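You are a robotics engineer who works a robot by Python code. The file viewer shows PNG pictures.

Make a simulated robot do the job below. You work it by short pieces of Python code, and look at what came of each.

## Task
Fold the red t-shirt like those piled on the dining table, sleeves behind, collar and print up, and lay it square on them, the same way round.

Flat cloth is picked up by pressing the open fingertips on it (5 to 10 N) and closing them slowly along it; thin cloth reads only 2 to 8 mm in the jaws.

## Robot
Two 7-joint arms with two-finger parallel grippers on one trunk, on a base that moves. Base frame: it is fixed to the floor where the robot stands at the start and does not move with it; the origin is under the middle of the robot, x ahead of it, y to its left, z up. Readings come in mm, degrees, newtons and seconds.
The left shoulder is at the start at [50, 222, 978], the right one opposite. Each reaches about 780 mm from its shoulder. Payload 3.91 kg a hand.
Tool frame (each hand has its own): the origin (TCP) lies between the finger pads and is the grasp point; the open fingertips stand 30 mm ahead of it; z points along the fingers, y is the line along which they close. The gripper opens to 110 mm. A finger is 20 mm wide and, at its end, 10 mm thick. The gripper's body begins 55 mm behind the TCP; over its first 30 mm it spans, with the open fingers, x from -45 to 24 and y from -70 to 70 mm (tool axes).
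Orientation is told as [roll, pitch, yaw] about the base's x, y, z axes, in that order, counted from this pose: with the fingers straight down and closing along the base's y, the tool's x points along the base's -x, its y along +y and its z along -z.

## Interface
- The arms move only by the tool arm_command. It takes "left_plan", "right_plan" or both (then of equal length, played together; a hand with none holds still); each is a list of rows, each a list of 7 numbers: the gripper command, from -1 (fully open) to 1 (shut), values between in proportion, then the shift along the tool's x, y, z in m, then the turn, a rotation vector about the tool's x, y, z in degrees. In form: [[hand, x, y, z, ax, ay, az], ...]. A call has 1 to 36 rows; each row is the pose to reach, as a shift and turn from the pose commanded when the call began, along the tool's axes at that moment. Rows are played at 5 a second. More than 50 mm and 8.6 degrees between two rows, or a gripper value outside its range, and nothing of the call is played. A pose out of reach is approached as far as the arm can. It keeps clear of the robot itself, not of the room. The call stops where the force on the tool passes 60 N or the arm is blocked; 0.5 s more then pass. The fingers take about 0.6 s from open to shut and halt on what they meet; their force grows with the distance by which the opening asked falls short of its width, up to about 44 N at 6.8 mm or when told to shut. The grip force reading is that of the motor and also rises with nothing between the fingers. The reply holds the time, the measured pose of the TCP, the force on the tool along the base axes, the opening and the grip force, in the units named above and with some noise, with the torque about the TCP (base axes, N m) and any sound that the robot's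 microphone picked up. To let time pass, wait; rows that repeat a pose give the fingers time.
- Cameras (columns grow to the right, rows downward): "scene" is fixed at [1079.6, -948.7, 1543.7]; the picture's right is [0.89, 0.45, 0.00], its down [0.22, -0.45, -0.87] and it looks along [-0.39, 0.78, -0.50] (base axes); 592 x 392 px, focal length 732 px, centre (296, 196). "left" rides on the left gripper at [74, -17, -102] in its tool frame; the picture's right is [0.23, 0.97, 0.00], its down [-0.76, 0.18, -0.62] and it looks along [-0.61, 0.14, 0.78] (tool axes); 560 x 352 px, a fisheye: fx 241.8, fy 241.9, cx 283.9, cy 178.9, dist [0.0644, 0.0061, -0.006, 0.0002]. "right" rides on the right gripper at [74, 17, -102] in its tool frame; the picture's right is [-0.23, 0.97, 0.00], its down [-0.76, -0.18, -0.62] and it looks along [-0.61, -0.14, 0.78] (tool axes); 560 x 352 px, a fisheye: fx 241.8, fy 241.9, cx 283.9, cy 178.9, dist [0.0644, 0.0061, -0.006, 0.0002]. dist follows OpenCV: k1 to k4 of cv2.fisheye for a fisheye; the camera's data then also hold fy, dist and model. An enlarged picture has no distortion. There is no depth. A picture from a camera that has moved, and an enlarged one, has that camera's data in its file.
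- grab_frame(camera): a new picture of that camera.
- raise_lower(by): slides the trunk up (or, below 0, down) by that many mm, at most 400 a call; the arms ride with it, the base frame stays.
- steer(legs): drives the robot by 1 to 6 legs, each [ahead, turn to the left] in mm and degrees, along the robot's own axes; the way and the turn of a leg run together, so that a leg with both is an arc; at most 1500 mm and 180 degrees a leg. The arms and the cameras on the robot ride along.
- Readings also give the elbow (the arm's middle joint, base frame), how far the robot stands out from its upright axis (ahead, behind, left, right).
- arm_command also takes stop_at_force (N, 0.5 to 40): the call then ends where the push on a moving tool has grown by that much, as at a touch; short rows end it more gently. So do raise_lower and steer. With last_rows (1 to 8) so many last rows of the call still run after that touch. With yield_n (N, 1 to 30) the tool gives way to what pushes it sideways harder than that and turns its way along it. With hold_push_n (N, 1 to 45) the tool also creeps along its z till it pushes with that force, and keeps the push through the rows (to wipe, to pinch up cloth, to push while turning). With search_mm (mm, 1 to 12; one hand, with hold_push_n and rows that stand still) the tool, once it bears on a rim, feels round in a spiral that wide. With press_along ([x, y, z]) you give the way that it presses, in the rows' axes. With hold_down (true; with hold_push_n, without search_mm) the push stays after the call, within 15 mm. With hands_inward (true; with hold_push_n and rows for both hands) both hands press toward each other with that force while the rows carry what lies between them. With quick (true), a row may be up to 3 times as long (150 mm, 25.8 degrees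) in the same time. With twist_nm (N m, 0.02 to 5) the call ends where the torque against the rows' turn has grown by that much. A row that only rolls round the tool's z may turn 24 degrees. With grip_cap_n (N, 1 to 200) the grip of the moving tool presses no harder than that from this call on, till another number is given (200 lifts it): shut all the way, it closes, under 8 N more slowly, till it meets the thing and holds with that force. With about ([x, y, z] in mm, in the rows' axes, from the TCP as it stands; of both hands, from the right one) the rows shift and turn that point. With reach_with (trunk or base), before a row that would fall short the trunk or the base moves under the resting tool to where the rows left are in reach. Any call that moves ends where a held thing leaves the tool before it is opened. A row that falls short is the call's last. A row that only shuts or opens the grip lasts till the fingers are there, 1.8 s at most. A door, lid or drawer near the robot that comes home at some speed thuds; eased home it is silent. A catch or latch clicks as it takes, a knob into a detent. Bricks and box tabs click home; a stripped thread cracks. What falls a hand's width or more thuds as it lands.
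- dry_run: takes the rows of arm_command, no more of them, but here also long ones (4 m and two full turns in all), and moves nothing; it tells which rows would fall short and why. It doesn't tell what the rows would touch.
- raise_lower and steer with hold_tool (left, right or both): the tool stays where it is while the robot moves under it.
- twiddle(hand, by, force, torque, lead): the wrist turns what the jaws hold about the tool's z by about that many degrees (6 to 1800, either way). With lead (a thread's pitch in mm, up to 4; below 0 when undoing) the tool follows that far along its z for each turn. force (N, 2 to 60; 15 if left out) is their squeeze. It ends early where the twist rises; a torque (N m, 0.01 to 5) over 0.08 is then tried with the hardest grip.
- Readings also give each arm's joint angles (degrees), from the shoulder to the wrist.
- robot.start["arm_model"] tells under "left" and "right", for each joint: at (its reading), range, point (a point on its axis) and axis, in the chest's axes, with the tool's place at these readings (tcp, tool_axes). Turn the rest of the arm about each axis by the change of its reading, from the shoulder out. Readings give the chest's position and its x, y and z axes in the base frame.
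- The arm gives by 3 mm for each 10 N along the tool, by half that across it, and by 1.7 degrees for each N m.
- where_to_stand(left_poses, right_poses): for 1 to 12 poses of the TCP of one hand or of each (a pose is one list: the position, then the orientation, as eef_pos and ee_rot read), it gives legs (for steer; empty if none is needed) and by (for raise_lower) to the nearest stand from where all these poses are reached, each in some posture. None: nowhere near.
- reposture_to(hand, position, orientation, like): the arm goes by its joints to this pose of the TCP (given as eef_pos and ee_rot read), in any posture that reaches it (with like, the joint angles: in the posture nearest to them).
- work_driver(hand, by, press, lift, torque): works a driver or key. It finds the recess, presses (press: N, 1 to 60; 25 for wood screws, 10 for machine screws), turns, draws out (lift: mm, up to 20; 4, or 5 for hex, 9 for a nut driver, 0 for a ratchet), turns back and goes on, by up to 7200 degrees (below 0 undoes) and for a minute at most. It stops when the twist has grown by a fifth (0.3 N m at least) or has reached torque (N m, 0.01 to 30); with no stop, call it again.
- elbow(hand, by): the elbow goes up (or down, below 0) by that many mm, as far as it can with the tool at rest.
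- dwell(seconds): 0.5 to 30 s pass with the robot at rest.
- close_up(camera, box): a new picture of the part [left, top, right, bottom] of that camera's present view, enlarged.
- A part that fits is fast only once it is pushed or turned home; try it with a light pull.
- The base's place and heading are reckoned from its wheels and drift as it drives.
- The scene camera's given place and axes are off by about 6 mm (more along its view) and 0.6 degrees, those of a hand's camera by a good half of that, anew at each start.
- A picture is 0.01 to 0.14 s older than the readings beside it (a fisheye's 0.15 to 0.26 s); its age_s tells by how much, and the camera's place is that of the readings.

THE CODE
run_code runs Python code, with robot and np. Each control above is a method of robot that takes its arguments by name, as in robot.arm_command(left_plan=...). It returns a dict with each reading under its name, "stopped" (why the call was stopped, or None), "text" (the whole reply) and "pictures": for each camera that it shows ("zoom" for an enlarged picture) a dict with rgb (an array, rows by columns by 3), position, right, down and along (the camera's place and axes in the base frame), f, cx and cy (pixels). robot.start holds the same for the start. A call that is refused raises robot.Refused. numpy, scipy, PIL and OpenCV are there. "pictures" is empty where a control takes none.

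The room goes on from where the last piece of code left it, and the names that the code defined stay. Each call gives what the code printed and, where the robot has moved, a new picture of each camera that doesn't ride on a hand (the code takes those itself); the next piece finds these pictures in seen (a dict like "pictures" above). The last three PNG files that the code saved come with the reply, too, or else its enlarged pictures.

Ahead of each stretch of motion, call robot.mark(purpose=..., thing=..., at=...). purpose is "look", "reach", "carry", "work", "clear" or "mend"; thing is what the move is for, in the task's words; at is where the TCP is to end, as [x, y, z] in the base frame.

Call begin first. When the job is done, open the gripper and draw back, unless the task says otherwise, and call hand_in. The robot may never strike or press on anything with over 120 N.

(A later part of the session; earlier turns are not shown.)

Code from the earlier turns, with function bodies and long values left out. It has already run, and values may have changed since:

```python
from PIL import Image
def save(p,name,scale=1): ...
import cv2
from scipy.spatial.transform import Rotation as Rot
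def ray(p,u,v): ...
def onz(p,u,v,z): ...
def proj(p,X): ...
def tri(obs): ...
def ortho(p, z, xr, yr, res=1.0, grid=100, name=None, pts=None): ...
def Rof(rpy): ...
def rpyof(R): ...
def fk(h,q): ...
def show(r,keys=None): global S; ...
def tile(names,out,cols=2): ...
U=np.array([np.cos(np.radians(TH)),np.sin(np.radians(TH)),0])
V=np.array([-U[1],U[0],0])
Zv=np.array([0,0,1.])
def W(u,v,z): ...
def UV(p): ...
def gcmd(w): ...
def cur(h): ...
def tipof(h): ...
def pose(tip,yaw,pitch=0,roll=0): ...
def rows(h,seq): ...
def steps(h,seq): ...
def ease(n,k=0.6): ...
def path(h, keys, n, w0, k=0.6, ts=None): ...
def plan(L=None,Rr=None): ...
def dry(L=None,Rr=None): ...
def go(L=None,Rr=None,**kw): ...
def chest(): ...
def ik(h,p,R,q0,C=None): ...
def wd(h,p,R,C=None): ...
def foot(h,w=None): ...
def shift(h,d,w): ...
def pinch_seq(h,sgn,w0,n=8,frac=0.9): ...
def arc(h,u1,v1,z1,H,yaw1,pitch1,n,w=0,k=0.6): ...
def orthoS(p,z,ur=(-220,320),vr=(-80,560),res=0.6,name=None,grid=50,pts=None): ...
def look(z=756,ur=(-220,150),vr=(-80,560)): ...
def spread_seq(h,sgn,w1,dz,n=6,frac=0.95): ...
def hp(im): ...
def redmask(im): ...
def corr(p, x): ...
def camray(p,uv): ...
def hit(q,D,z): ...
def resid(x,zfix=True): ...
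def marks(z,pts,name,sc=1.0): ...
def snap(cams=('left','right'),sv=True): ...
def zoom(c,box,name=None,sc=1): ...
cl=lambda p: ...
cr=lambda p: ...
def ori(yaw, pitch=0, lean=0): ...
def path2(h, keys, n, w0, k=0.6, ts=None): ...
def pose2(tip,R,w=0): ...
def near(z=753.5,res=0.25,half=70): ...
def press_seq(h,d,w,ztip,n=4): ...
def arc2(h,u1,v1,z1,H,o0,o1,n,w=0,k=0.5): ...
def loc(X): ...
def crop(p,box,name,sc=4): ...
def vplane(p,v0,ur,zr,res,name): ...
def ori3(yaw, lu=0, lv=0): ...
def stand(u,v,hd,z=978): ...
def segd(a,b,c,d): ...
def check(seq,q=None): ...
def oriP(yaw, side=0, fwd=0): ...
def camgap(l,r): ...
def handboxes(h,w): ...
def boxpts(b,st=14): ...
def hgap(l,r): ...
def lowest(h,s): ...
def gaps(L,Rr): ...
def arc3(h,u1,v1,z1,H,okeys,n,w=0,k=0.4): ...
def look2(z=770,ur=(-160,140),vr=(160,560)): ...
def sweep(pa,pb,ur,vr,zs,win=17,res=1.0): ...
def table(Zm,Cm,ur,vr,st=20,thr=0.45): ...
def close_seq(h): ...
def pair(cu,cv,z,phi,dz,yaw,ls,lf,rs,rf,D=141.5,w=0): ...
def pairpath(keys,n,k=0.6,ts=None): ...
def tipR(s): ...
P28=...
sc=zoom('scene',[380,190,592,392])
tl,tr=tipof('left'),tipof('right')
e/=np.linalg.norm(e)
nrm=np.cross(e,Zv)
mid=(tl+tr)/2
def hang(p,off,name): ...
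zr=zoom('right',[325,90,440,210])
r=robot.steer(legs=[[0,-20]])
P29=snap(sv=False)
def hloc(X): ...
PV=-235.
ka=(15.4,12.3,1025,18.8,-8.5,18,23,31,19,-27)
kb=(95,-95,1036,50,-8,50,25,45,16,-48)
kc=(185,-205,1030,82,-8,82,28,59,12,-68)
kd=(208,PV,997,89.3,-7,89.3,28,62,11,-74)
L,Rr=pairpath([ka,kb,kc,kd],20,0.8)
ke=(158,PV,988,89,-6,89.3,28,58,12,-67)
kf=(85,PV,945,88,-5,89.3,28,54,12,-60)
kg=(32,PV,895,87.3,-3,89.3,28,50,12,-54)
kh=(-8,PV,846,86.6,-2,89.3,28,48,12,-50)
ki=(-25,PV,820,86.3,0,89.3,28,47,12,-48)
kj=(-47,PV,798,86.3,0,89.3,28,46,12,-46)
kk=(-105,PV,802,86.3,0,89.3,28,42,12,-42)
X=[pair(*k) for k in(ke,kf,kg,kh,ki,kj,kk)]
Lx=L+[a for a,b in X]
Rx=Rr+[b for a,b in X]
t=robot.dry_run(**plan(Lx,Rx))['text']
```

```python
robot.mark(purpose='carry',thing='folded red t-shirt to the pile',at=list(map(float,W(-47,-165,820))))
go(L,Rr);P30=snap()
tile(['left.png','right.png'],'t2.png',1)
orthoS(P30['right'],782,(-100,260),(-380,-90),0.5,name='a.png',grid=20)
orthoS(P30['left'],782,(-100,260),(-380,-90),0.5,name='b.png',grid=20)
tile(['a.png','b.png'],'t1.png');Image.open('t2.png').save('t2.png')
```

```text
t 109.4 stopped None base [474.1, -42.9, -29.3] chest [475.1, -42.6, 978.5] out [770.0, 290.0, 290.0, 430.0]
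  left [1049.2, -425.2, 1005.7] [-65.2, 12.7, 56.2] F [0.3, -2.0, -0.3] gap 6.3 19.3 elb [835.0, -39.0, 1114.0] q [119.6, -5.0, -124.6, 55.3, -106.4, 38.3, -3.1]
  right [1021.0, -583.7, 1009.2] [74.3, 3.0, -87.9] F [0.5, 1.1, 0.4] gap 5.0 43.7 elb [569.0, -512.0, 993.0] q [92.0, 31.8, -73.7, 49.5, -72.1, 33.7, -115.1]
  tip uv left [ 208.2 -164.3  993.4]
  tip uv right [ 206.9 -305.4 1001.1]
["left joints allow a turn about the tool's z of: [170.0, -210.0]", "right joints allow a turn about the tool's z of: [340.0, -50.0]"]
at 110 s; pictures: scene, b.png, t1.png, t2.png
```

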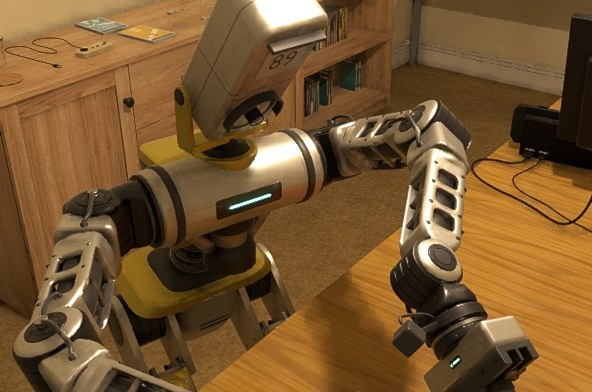

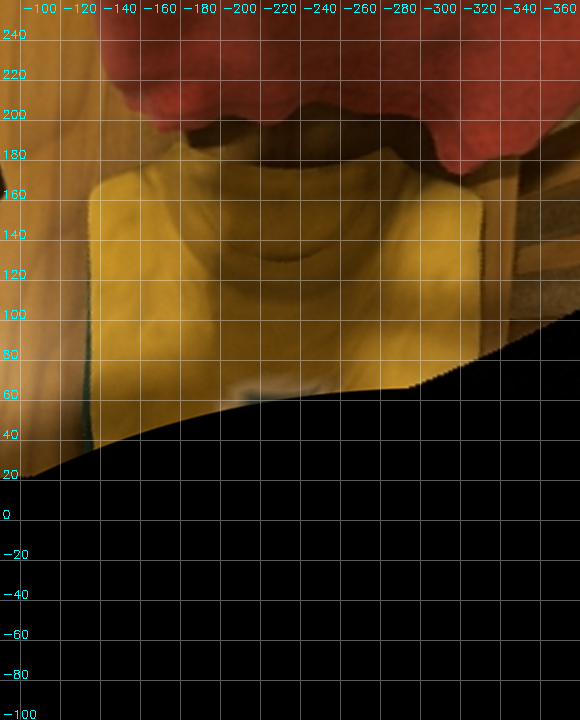

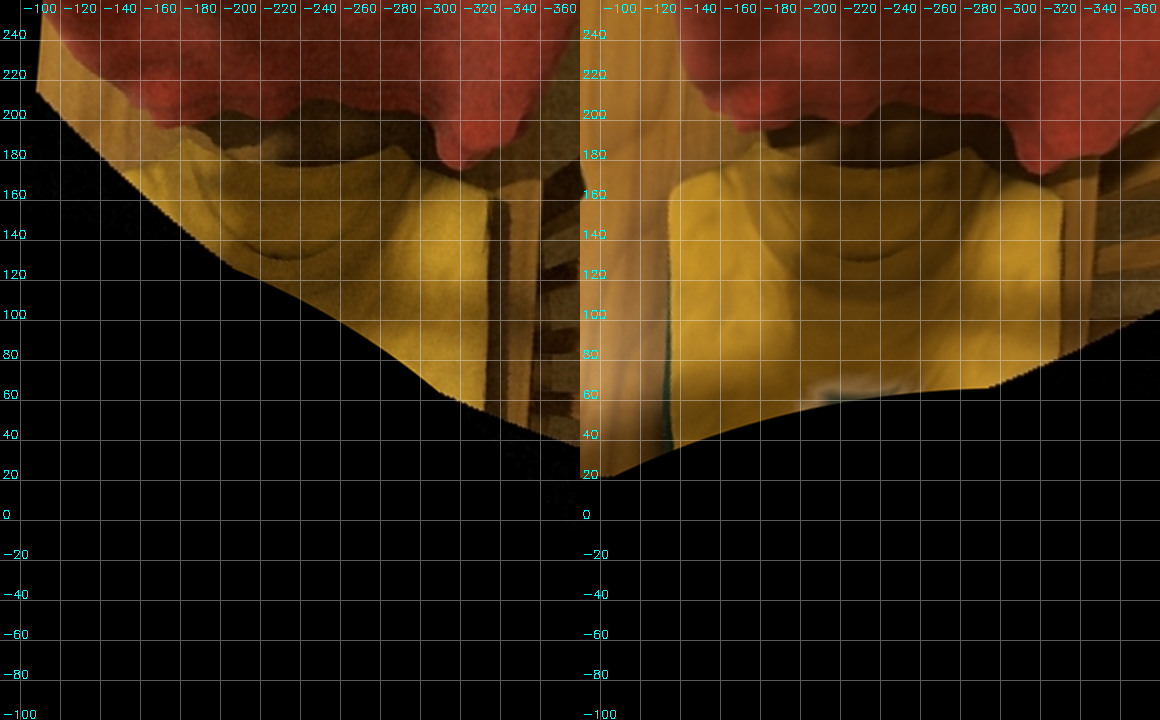

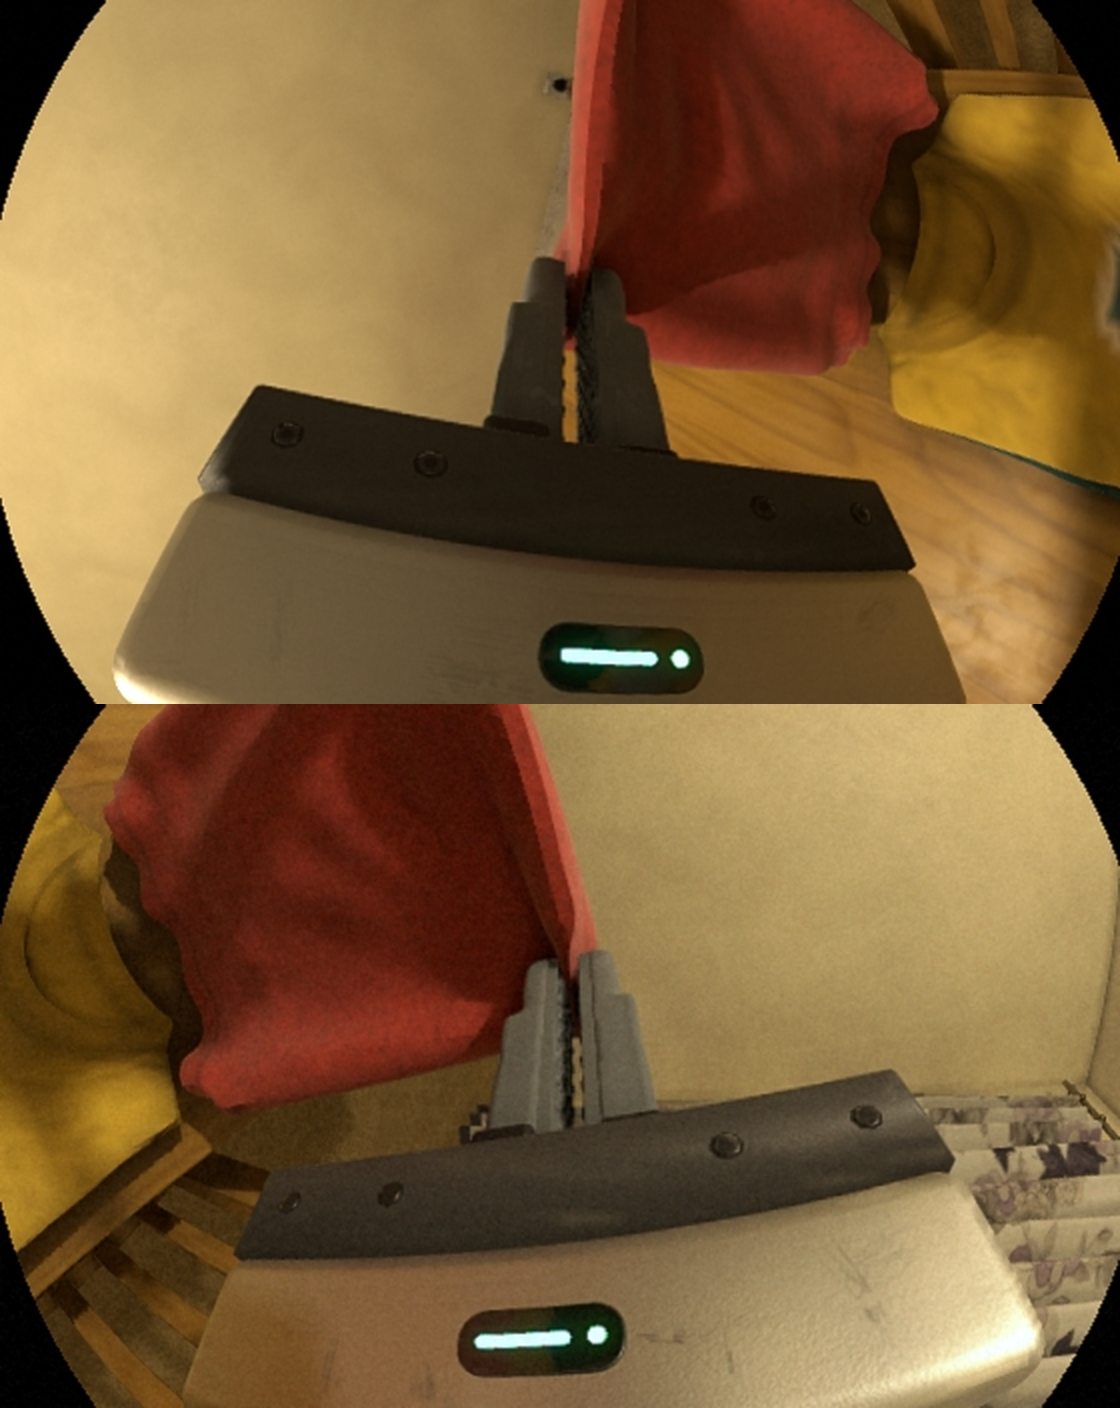

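```python
PV=-232.5
kd=(207.5,-235,997,89.3,-7.5,89.3,28,62,11,-74)
keys=[kd,(199,PV,984,89.2,-6,89.3,28,61,11,-72),(155,PV,978,89,-5,89.3,28,58,12,-67),(85,PV,942,88.3,-4,89.3,28,54,12,-60),(32,PV,895,87.7,-2,89.3,28,50,12,-54),(-6,PV,848,87.3,-1,89.3,28,48,12,-50),(-24,PV,822,87.1,0,89.3,28,47,12,-48)]
L,Rr=pairpath(keys,19,0.5)
t=robot.dry_run(**plan(L,Rr))['text'];print(t,steps('left',L),steps('right',Rr),min(gaps(L,Rr)))
def look3(z):
    p=snap()
    tile(['left.png','right.png'],'t2.png',1)
    orthoS(p['left'],z,(-100,260),(-380,-90),0.5,name='a.png',grid=20,pts=foot('left'))
    orthoS(p['right'],z,(-100,260),(-380,-90),0.5,name='b.png',grid=20,pts=foot('right'))
    tile(['a.png','b.png'],'t1.png');Image.open('t2.png').save('t2.png');return p
if 'short' not in t:
    go(L,Rr);P31=look3(795)
```

```text
every row is in reach (np.float64(19.6), np.float64(1.2)) (np.float64(19.8), np.float64(1.8)) 18
t 113.9 stopped None base [474.1, -42.9, -29.3] chest [475.0, -42.6, 978.5] out [560.0, 290.0, 290.0, 560.0]
  left [827.3, -392.5, 841.0] [-50.4, 18.8, 60.2] F [0.5, -2.0, -0.6] gap 6.3 19.3 elb [819.0, -62.0, 1108.0] q [118.6, -10.3, -120.2, 95.6, -123.7, 58.1, 44.7]
  right [795.5, -550.8, 841.4] [48.8, 8.0, -89.6] F [2.0, -1.3, 2.4] gap 4.6 43.8 elb [364.0, -556.0, 974.0] q [87.3, 73.1, -89.3, 103.8, -83.9, 39.5, -89.0]
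  tip uv left [ -20.2 -162.   822.9]
  tip uv right [ -27.4 -302.8  821.8]
["left joints allow a turn about the tool's z of: [70.0, -170.0]", "right joints allow a turn about the tool's z of: [260.0, -80.0]"]
at 115 s; pictures: scene, b.png, t1.png, t2.png
```

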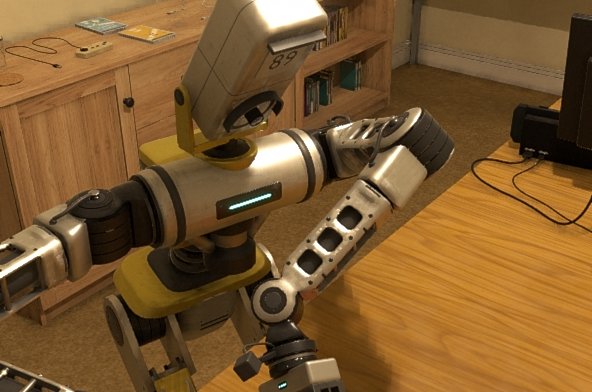

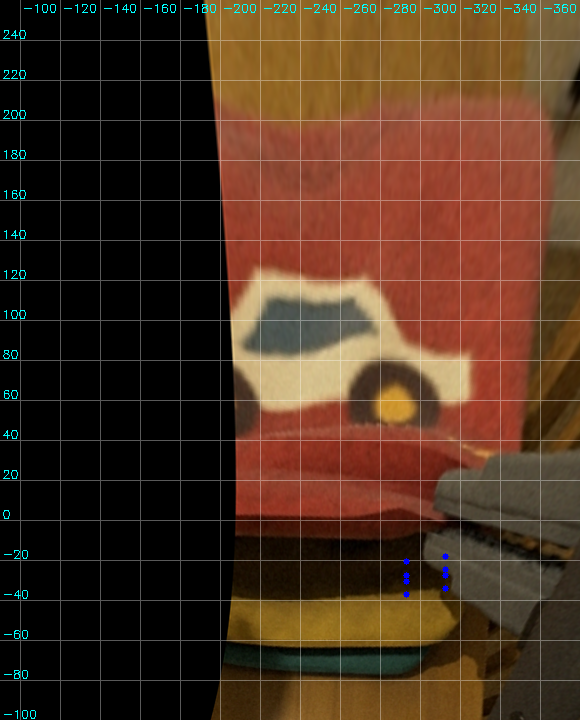

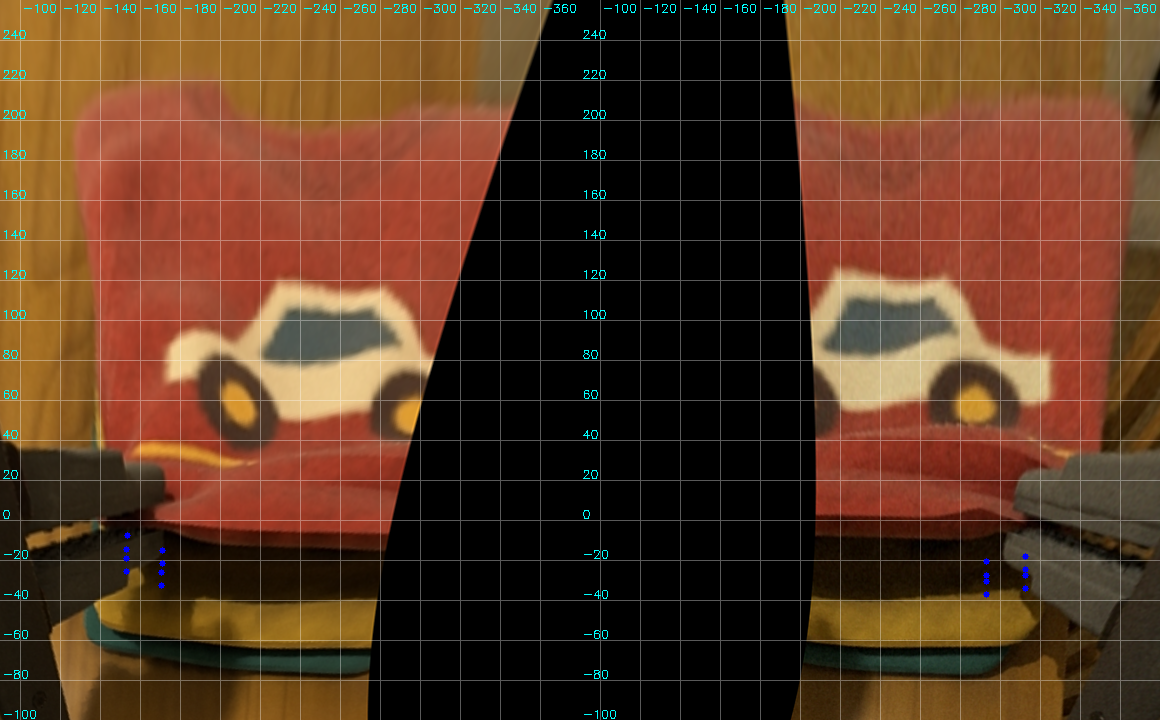

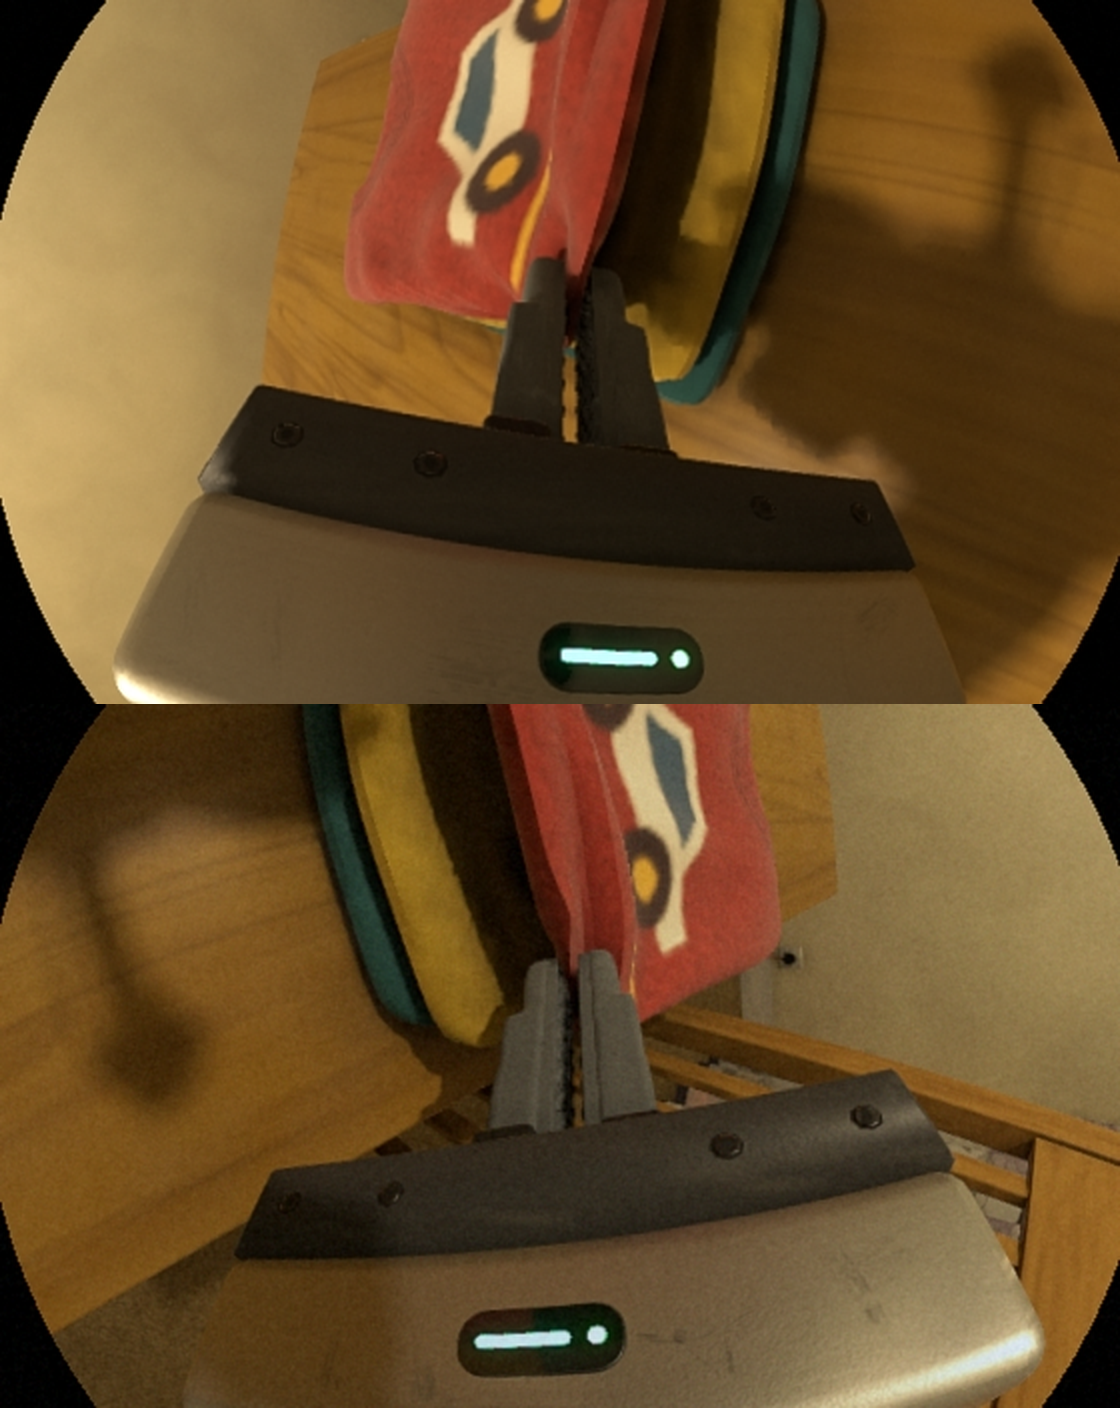

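```python
zl=zoom('left',[160,0,300,170],'z1.png',1.6);zr=zoom('right',[290,0,410,170],'z2.png',1.6)
for nm,a,b in [('roof L',(220,70),(326,4)),('roof R',(236.5,8),(353,62)),('win R low',(248,16),(346,72)),('win L low',(240,73),(321,7))]:
    Xc,er=tri([(P31['left'],*a),(P31['right'],*b)]);print(nm,np.round(UV(Xc)),np.round(er[0],1))
ur=(-60,240);vr=(-360,-120)
Zm,Cm=sweep(P31['left'],P31['right'],ur,vr,np.arange(775,840,1.0),win=25);table(Zm,Cm,ur,vr,20,0.55)
```

```text
roof L [  67. -216.  819.] 6.3
roof R [  53. -268.  833.] 0.2
win R low [  70. -277.  812.] 3.3
win L low [  62. -218.  808.] 0.5
u\v  -140 -160 -180 -200 -220 -240 -260 -280 -300 -320 -340
 220    .    .    .    .    .    .  805  824    .    .    .
 200    .    .    .    .    .  807    .    .    .    .    .
 180    .    .    .    .    .    .    .    .    .    .    .
 160    .    .    .    .    .    .    .    .  814    .    .
 140    .    .    .    .    .    .    .  815    .    .    .
 120    .    .    .    .    .    .    .    .    .    .    .
 100    .    .    .    .    .  809    .  804    .    .    .
  80    .    .    .    .    .  827  809  807    .    .    .
  60    .    .    .    .    .  815  814    .    .    .    .
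  40    .    .    .    .    .  819  814    .    .    .    .
  20    .    .    .    .    .  826    .    .    .    .    .
   0    .    .    .    .    .    .    .    .    .    .    .
 -20    .    .    .    .    .  783    .    .    .    .    .
 -40    .    .    .    .  782  803  800  775    .    .    .
at 115 s; pictures: z1.png, z2.png
```

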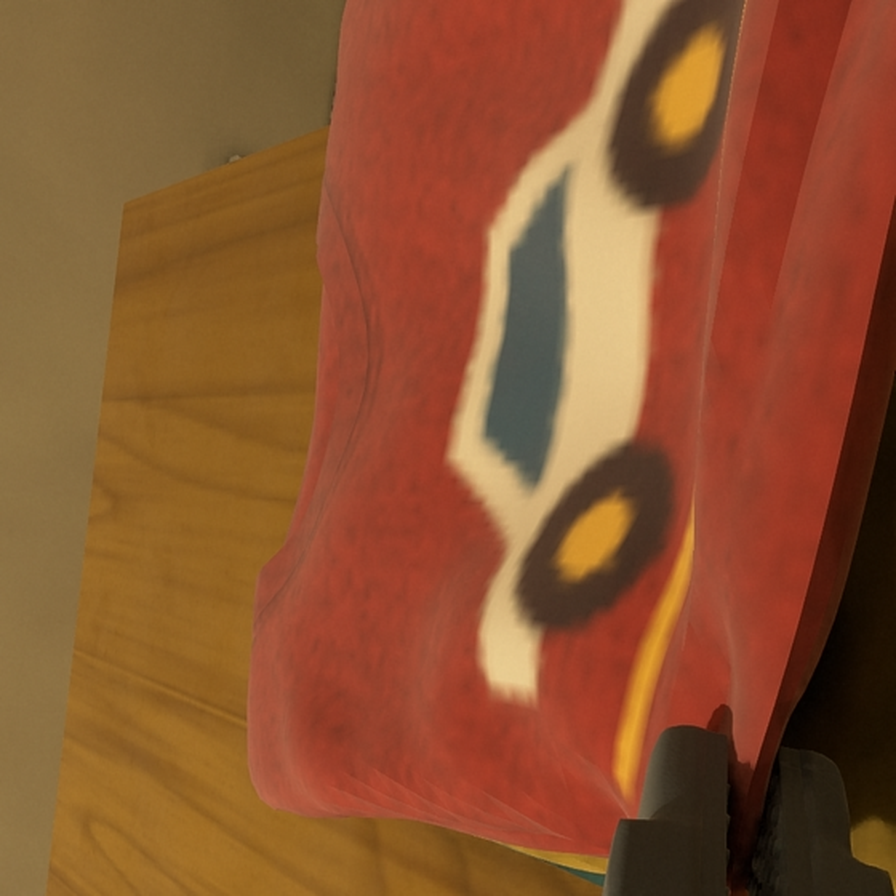

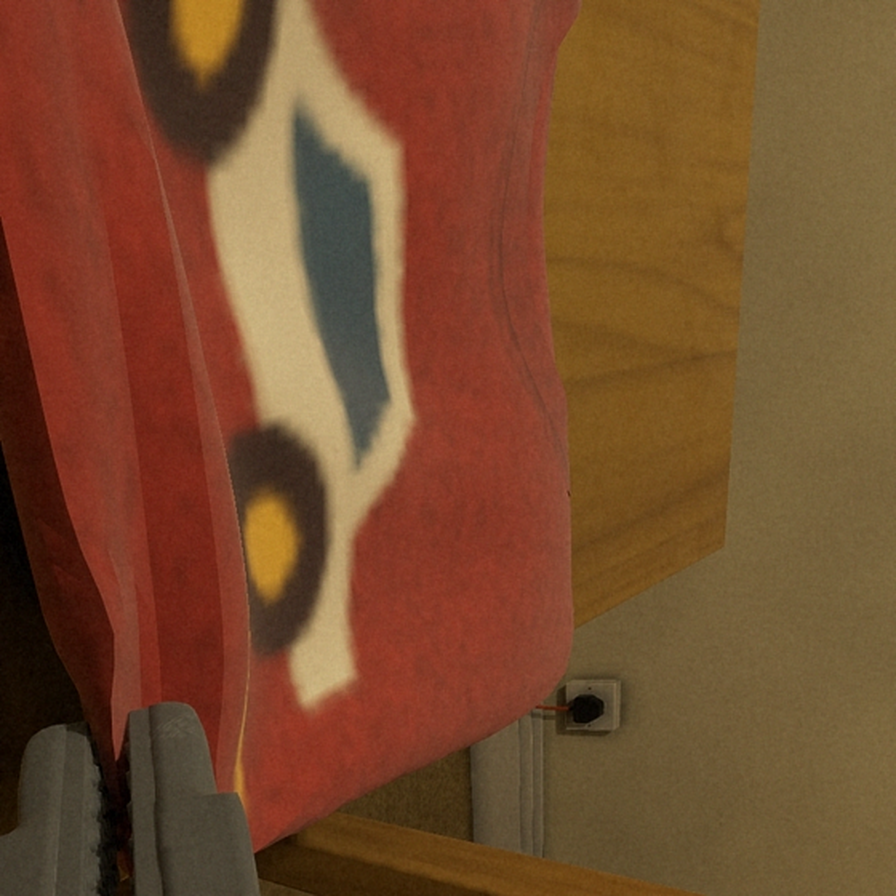

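```python
PV=-227.5
keys=[(-23.8,-232.4,822.3,87.1,0,89.3,28,47,12,-48),(-40,-229,811,88.2,0,89.8,28,47,12,-47),(-50,PV,799,88.8,0,90,28,47,12,-47)]
L,Rr=pairpath(keys,6,0.7)
t=robot.dry_run(**plan(L,Rr))['text'];print(t,steps('left',L),steps('right',Rr),min(gaps(L,Rr)),lowest('left',L[-1]),lowest('right',Rr[-1]))
if 'short' not in t:
    go(L,Rr);P32=look3(808)
    ur=(-80,240);vr=(-360,-120)
    Zm,Cm=sweep(P32['left'],P32['right'],ur,vr,np.arange(775,840,1.0),win=25);table(Zm,Cm,ur,vr,20,0.55)
```

```text
every row is in reach (np.float64(8.4), np.float64(0.3)) (np.float64(7.6), np.float64(0.5)) 21 783 797
t 116.4 stopped None base [474.2, -42.9, -29.3] chest [474.9, -42.2, 978.8] out [540.0, 290.0, 290.0, 570.0]
  left [800.8, -384.5, 821.3] [-51.1, 18.5, 61.1] F [2.9, -4.1, 6.6] gap 7.3 22.8 elb [819.0, -74.0, 1089.0] q [114.5, -12.3, -118.2, 98.2, -127.8, 65.6, 48.7]
  right [773.6, -543.6, 822.9] [48.1, 8.2, -88.8] F [5.5, 0.6, 7.6] gap 5.0 44.0 elb [345.0, -552.0, 971.0] q [85.0, 76.9, -90.1, 107.5, -83.8, 37.5, -90.8]
  tip uv left [ -47.  -157.3  803.4]
  tip uv right [ -50.4 -298.3  803.1]
["left joints allow a turn about the tool's z of: [60.0, -160.0]", "right joints allow a turn about the tool's z of: [260.0, -80.0]"]
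u\v  -140 -160 -180 -200 -220 -240 -260 -280 -300 -320 -340
 220    .    .    .    .    .    .    .    .  794    .    .
 200    .    .    .    .    .    .    .  818    .    .    .
 180    .    .    .    .    .  803    .    .    .    .    .
 160    .    .    .    .    .    .    .    .    .    .    .
 140    .    .    .    .    .  778  778  810    .    .    .
 120    .    .    .    .  811  788  792  811    .    .    .
 100    .    .    .    .    .  798  802    .    .    .    .
  80    .    .    .    .    .  808  812    .    .    .    .
  60    .    .    .    .    .  813  811    .    .    .    .
  40    .    .    .    .    .  814  815    .    .    .    .
  20    .    .    .    .    .  817    .    .    .    .    .
   0    .    .    .    .    .  820  779    .    .    .    .
 -20    .    .    .    .    .  814  785    .    .    .    .
 -40    .    .    .    .    .  805    .    .    .    .    .
 -60    .    .    .    .    .    .    .    .    .    .    .
at 116 s; pictures: scene, b.png, t1.png, t2.png
```

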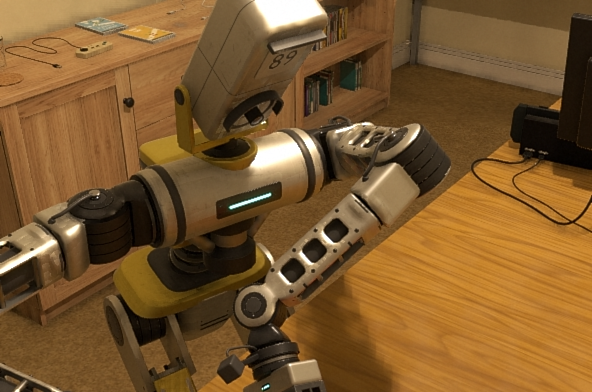

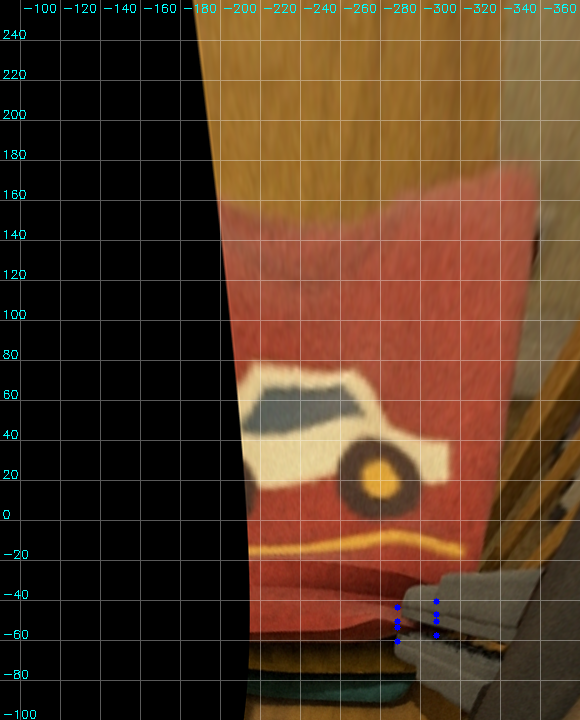

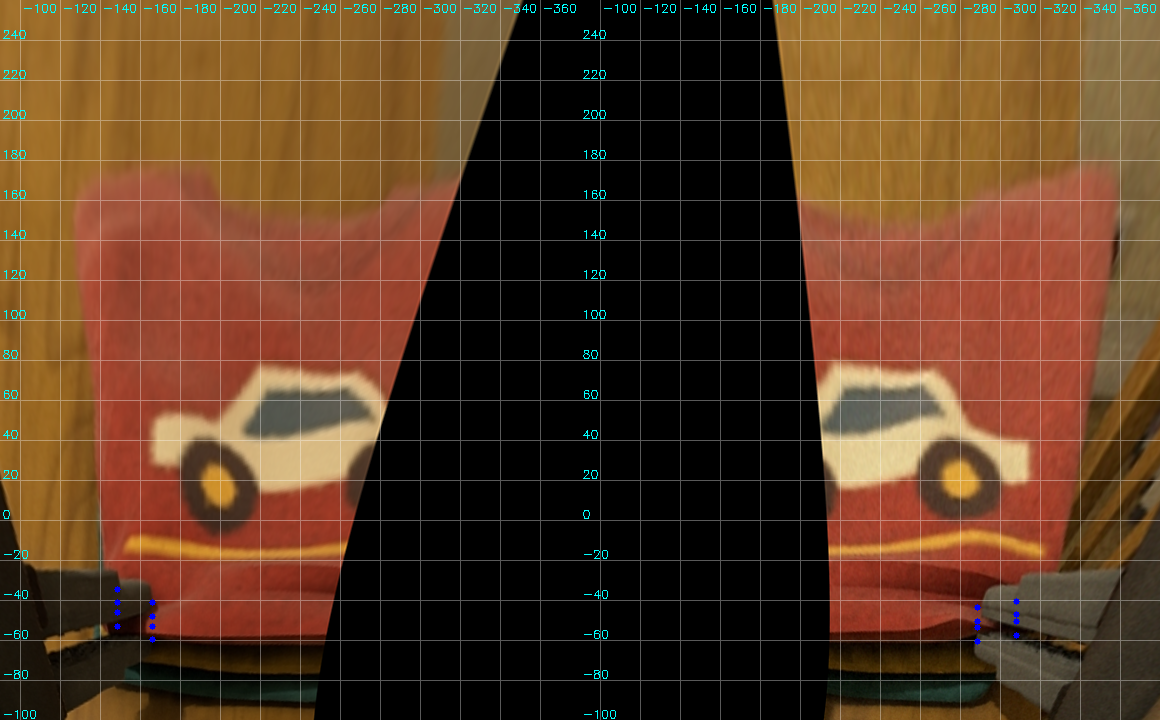

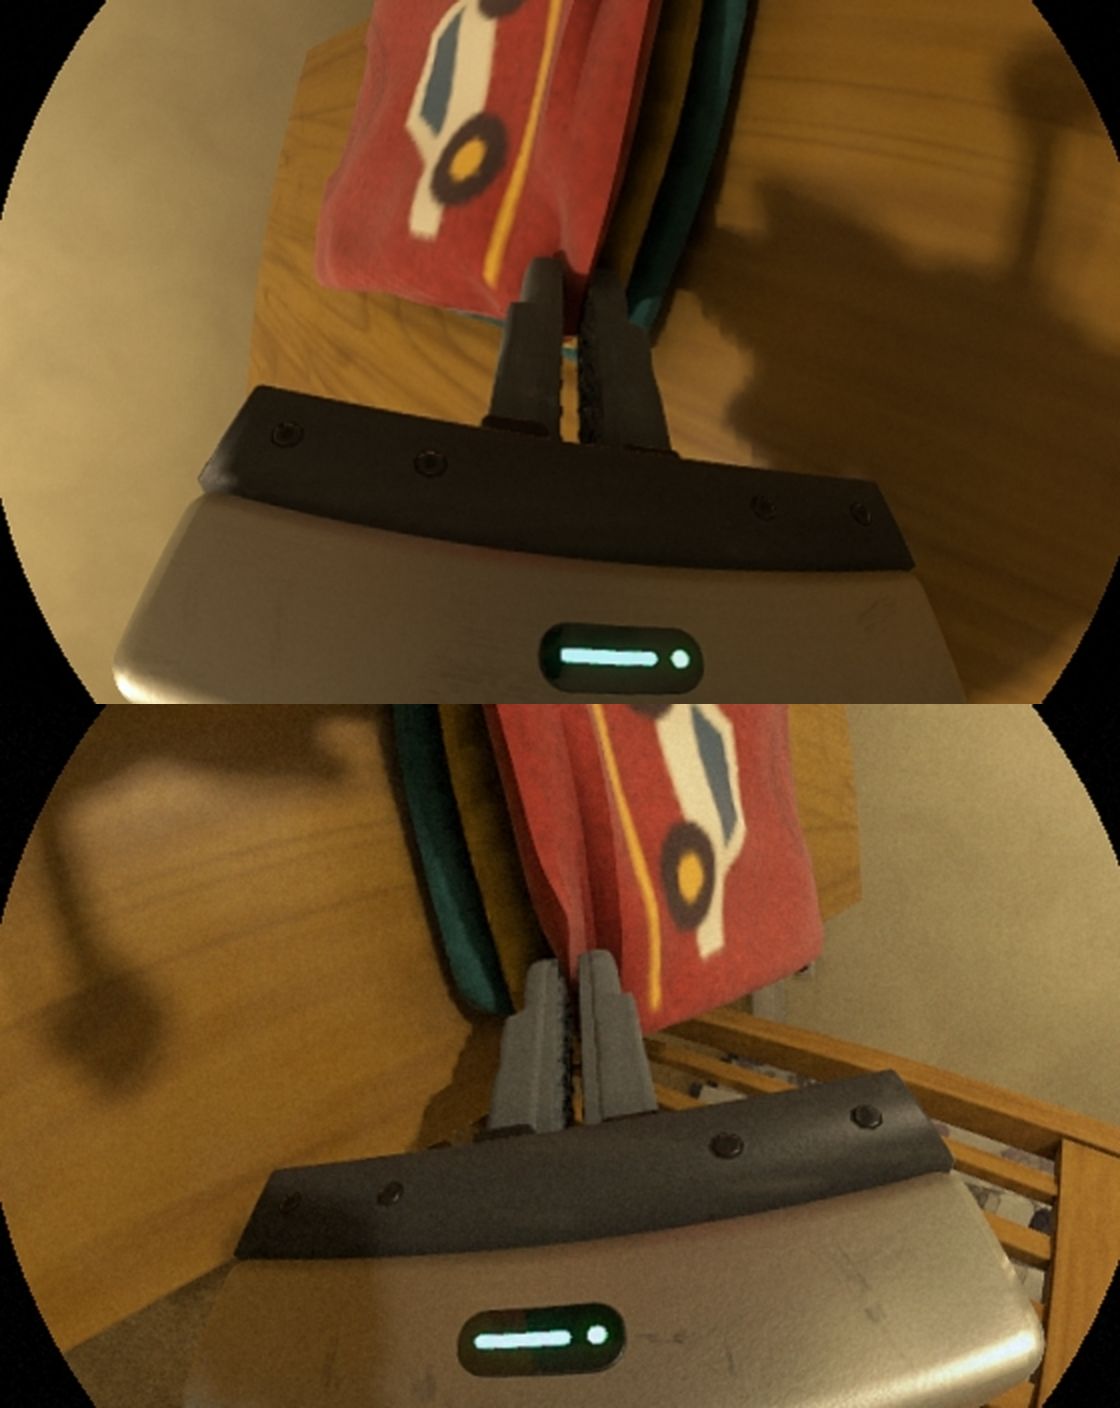

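```python
def release(h,sg,dv):
    p,R=cur(h);p=p+2.5*Zv;y=R[:,1]*sg;out=[]
    for w in(16,28,44): out.append((p+y*(w-6)/2,R,w))
    q=out[-1][0]
    for du,dz in((-8,1),(-20,1.5),(-34,3),(-48,9),(-62,26),(-74,56),(-82,94),(-86,134),(-87,170),(-87,196),(-87,208)):
        f=min(1,max(0,(dz-9)/190))
        Rn=Rot.from_rotvec(V*np.radians(17*f)).as_matrix()@R
        out.append((q+du*U+dz*Zv+dv*f*V,Rn,44+30*f))
    return out
L=release('left',-1,25);Rr=release('right',1,0)
print(np.round(UV(L[2][0])-UV(cur('left')[0])),np.round(UV(Rr[2][0])-UV(cur('right')[0])))
t=robot.dry_run(**plan(L,Rr))['text'];print(t,steps('left',L),steps('right',Rr),gaps(L,Rr))
if 'short' not in t and min(gaps(L,Rr))>12:
    robot.mark(purpose='clear',thing='red t-shirt on the pile',at=list(map(float,L[-1][0])))
    go(L,Rr);P33=look3(806)
    ur=(-80,240);vr=(-360,-120)
    Zm,Cm=sweep(P33['left'],P33['right'],ur,vr,np.arange(775,840,1.0),win=25);table(Zm,Cm,ur,vr,20,0.5)
```

```text
[13.  0. 17.] [13. -0. 16.]
every row is in reach (np.float64(40.5), np.float64(3.6)) (np.float64(40.2), np.float64(3.6)) [21, 21, 21, 21, 21, 21, 21, 23, 27, 32, 37, 41, 45, 45]
t 120.1 stopped None base [474.1, -42.9, -29.3] chest [475.0, -42.6, 979.3] out [490.0, 290.0, 290.0, 560.0]
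  left [731.8, -349.3, 1043.3] [-32.7, 23.7, 67.6] F [1.3, -2.2, 0.1] gap 73.6 0.0 elb [813.0, -6.0, 1171.0] q [129.9, -0.9, -85.6, 92.6, -87.8, 78.6, 23.1]
  right [702.5, -533.8, 1043.5] [30.3, 10.3, -91.9] F [0.8, -0.5, 3.0] gap 73.9 0.0 elb [375.0, -552.0, 1031.0] q [111.9, 69.0, -72.9, 95.6, -69.8, 94.9, -80.0]
  tip uv left [-126.7 -131.7 1020.2]
  tip uv right [-129.2 -298.4 1018. ]
["left joints allow a turn about the tool's z of: [190.0, -150.0]", "right joints allow a turn about the tool's z of: [250.0, -90.0]"]
u\v  -140 -160 -180 -200 -220 -240 -260 -280 -300 -320 -340
 220    .    .    .    .  785  789    .  827    .    .    .
 200    .    .    .    .    .  788  814    .    .    .    .
 180    .    .    .    .    .    .  821  830  832    .    .
 160    .    .    .    .    .    .  826    .  837    .    .
 140    .    .  812    .    .    .  796  800    .    .    .
 120    .    .    .    .    .    .    .    .    .  803  809
 100    .    .    .    .  787  786  784    .    .    .  807
  80    .    .    .  803  801  775  800  805    .    .  807
  60    .    .  784  800  797  775  776  808  794    .  808
  40    .    .  803  802  800  784  800  808  805  809  808
  20    .    .  805  806  802  798  804  804  805  807    .
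   0    .    .  805  795  794  775  808  801  802  810    .
 -20    .  788  799  805  805  792  795  796  802  811    .
 -40    .  776  839  835  820  820    .  809  805  806    .
 -60    .  803  803  825  795  826  798  779  778  777    .
at 120 s; pictures: scene, b.png, t1.png, t2.png
```

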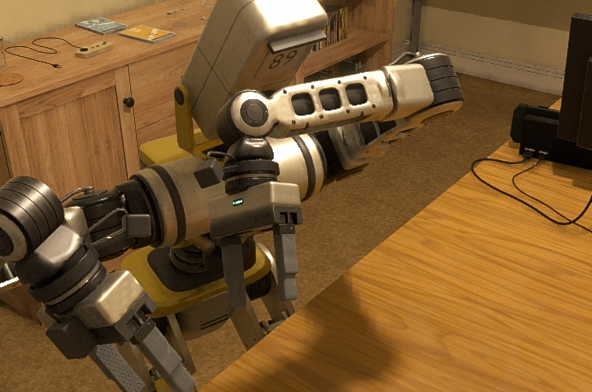

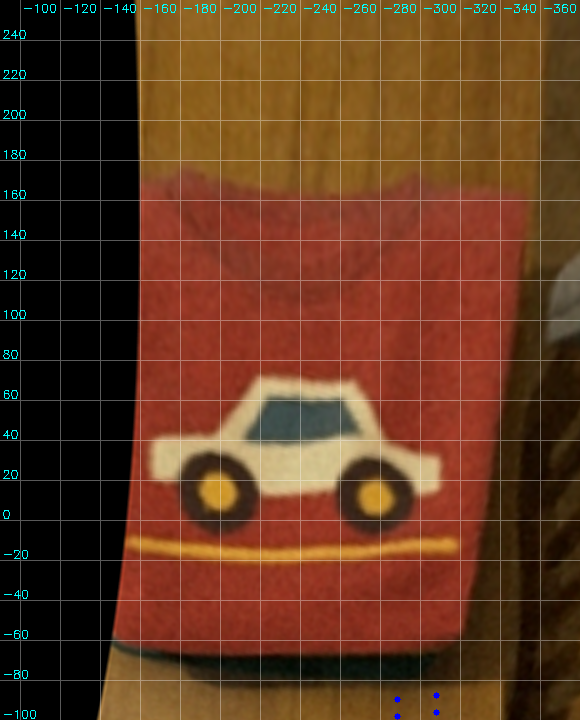

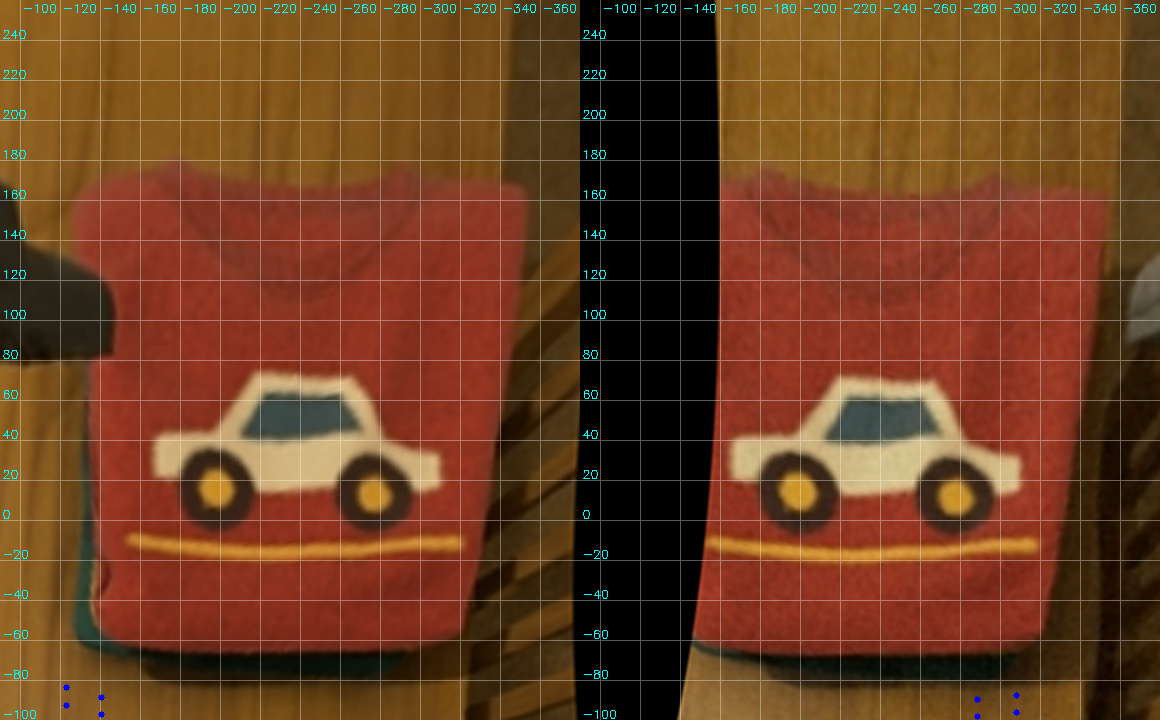

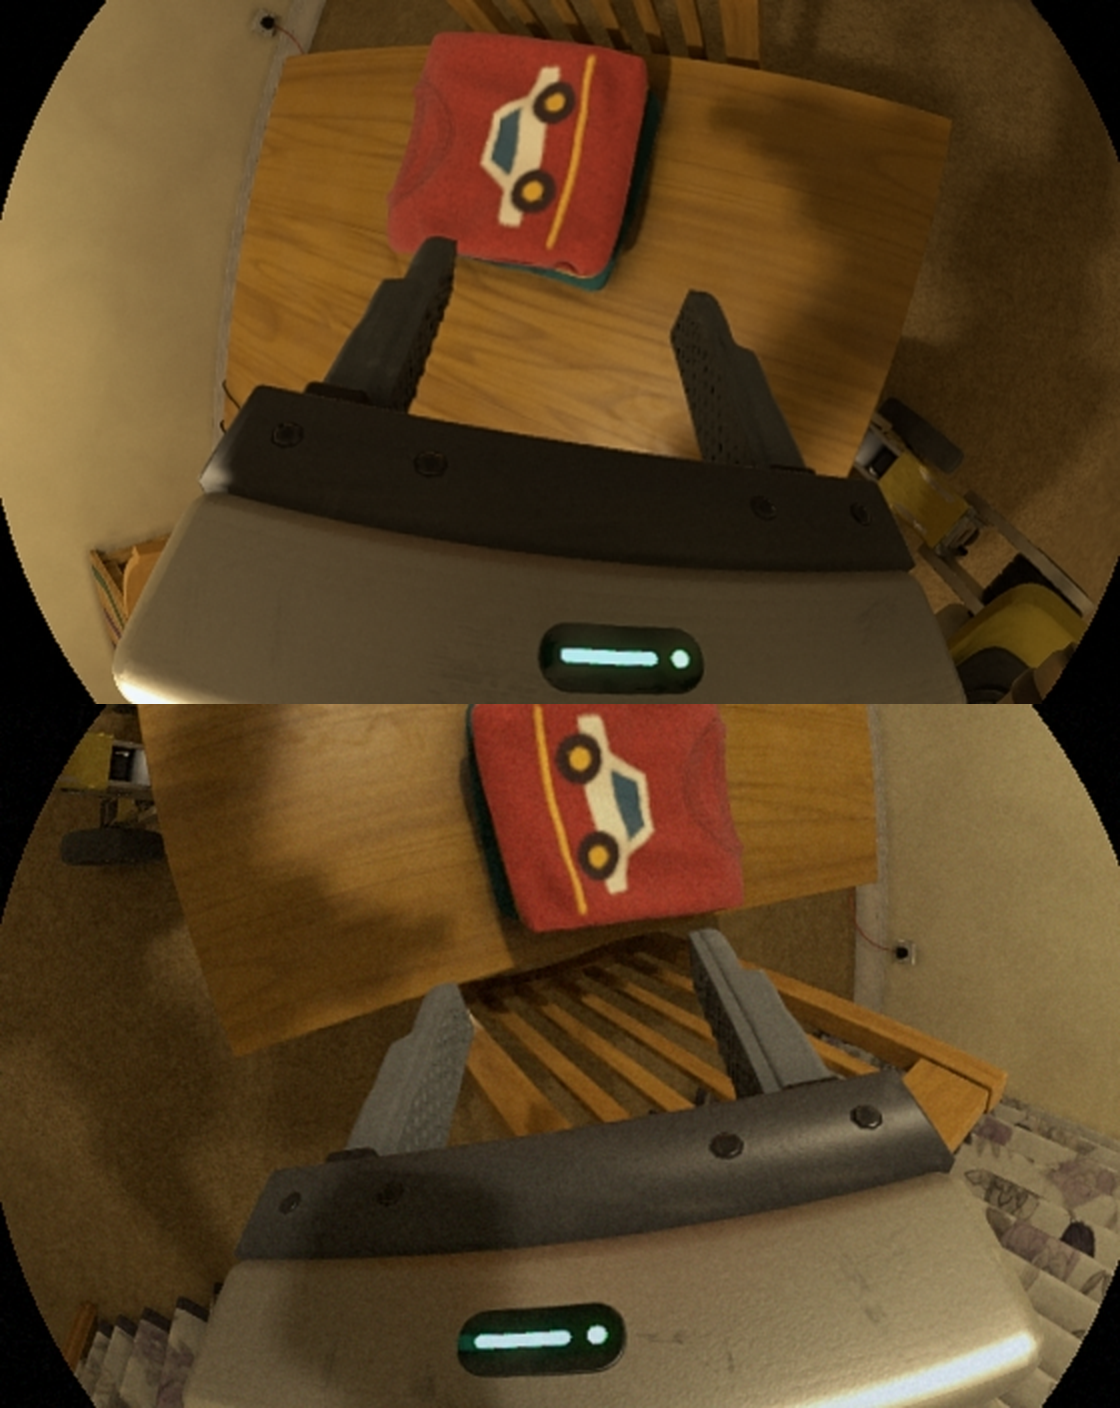

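```python
zl=zoom('left',[185,5,345,155],'z1.png',1.7);zr=zoom('right',[220,0,385,125],'z2.png',1.7)
for nm,obs in [('right shoulder',[(P33['left'],217,18),(P33['right'],371,100),(P32['right'],410,121)]),('left shoulder',[(P33['left'],195,121),(P32['left'],160,140)]),
   ('wheel L',[(P33['left'],266.5,95.5),(P33['right'],289.5,28),(P32['left'],233,80)]),('wheel R',[(P33['left'],277.5,51),(P33['right'],299.5,76),(P32['right'],345,87.5)])]:
    Xc,er=tri(obs);print(nm,np.round(UV(Xc)),np.round(er,1))
ur=(-80,220);vr=(-380,-100)
for a,b in((zl,P32['left']),(zr,P32['right'])):
    Zm,Cm=sweep(a,b,ur,vr,np.arange(780,840,1.0),win=25);table(Zm,Cm,ur,vr,20,0.5)
A=orthoS(zl,806,(-100,220),(-390,-80),0.4,grid=0)
ol=np.array([(-50,-140),(-58,-200),(-58,-280),(-50,-328),(160,-334),(183,-283),(172,-230),(186,-180),(163,-138)])
im=A.copy();cv2.polylines(im,[np.c_[(-80-ol[:,1])/0.4,(220-ol[:,0])/0.4].astype(np.int32)],True,(255,255,0),2);Image.fromarray(im).save('o1.png')
```

```text
right shoulder [ 161. -350.  810.] [3.2 3.3 1.5]
left shoulder [ 164. -131.  804.] [2.7 2.7]
wheel L [  13. -199.  809.] [1.6 2.5 1.7]
wheel R [   9. -277.  813.] [3.2 0.7 2.8]
u\v  -120 -140 -160 -180 -200 -220 -240 -260 -280 -300 -320 -340 -360
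 200    .    .    .    .    .  811  831    .  811  812    .    .    .
 180  824    .  829    .    .  813  832    .  812    .    .    .    .
 160  809  810    .    .    .    .    .    .  835    .    .    .    .
 140    .    .    .  816    .    .    .    .    .    .    .    .    .
 120    .    .    .    .    .    .    .  811    .    .    .    .    .
 100    .    .    .  818  818    .  780  782    .    .    .    .    .
  80  793  795    .  818  805  813  812  812    .    .    .    .    .
  60  789  786    .    .  811  812  812  813    .    .    .    .    .
  40  789  791  818  818  813  811  813  815    .    .    .    .    .
  20  790    .  817  816  813  812  812    .    .    .    .    .    .
   0  820    .  810  815  810  807  810    .    .    .    .    .    .
 -20  825    .  809  809  809  809  809    .    .    .    .    .    .
 -40    .    .    .    .    .  813    .    .    .    .    .    .    .
 -60    .    .    .  827  826    .    .    .    .    .    .    .    .
u\v  -120 -140 -160 -180 -200 -220 -240 -260 -280 -300 -320 -340 -360
 200    .    .    .    .    .    .    .    .  805    .  806    .    .
 180    .    .    .    .    .    .    .  822  812    .    .    .    .
 160    .    .    .    .    .    .    .    .    .  837  811    .    .
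 140    .    .    .    .    .  804    .    .    .    .    .    .    .
 120    .    .    .    .    .    .  812    .  814    .    .    .    .
 100    .    .    .    .    .  781  813    .    .    .    .  817    .
  80    .    .    .    .    .    .  813  812  812    .    .    .    .
  60    .    .    .    .    .    .  813  813  813    .    .    .    .
  40    .    .    .    .    .    .  814  816  816  815  817  815    .
  20    .    .    .    .    .    .  814  817  817  816  817    .    .
   0    .    .    .    .    .    .  813  816  817  814  814    .    .
 -20    .    .    .    .    .    .  812  815  816  828    .    .    .
 -40    .    .    .    .    .    .    .    .    .    .    .    .    .
 -60    .    .    .    .    .    .  828    .    .    .    .    .    .
at 120 s; pictures: z1.png, z2.png, o1.png
```

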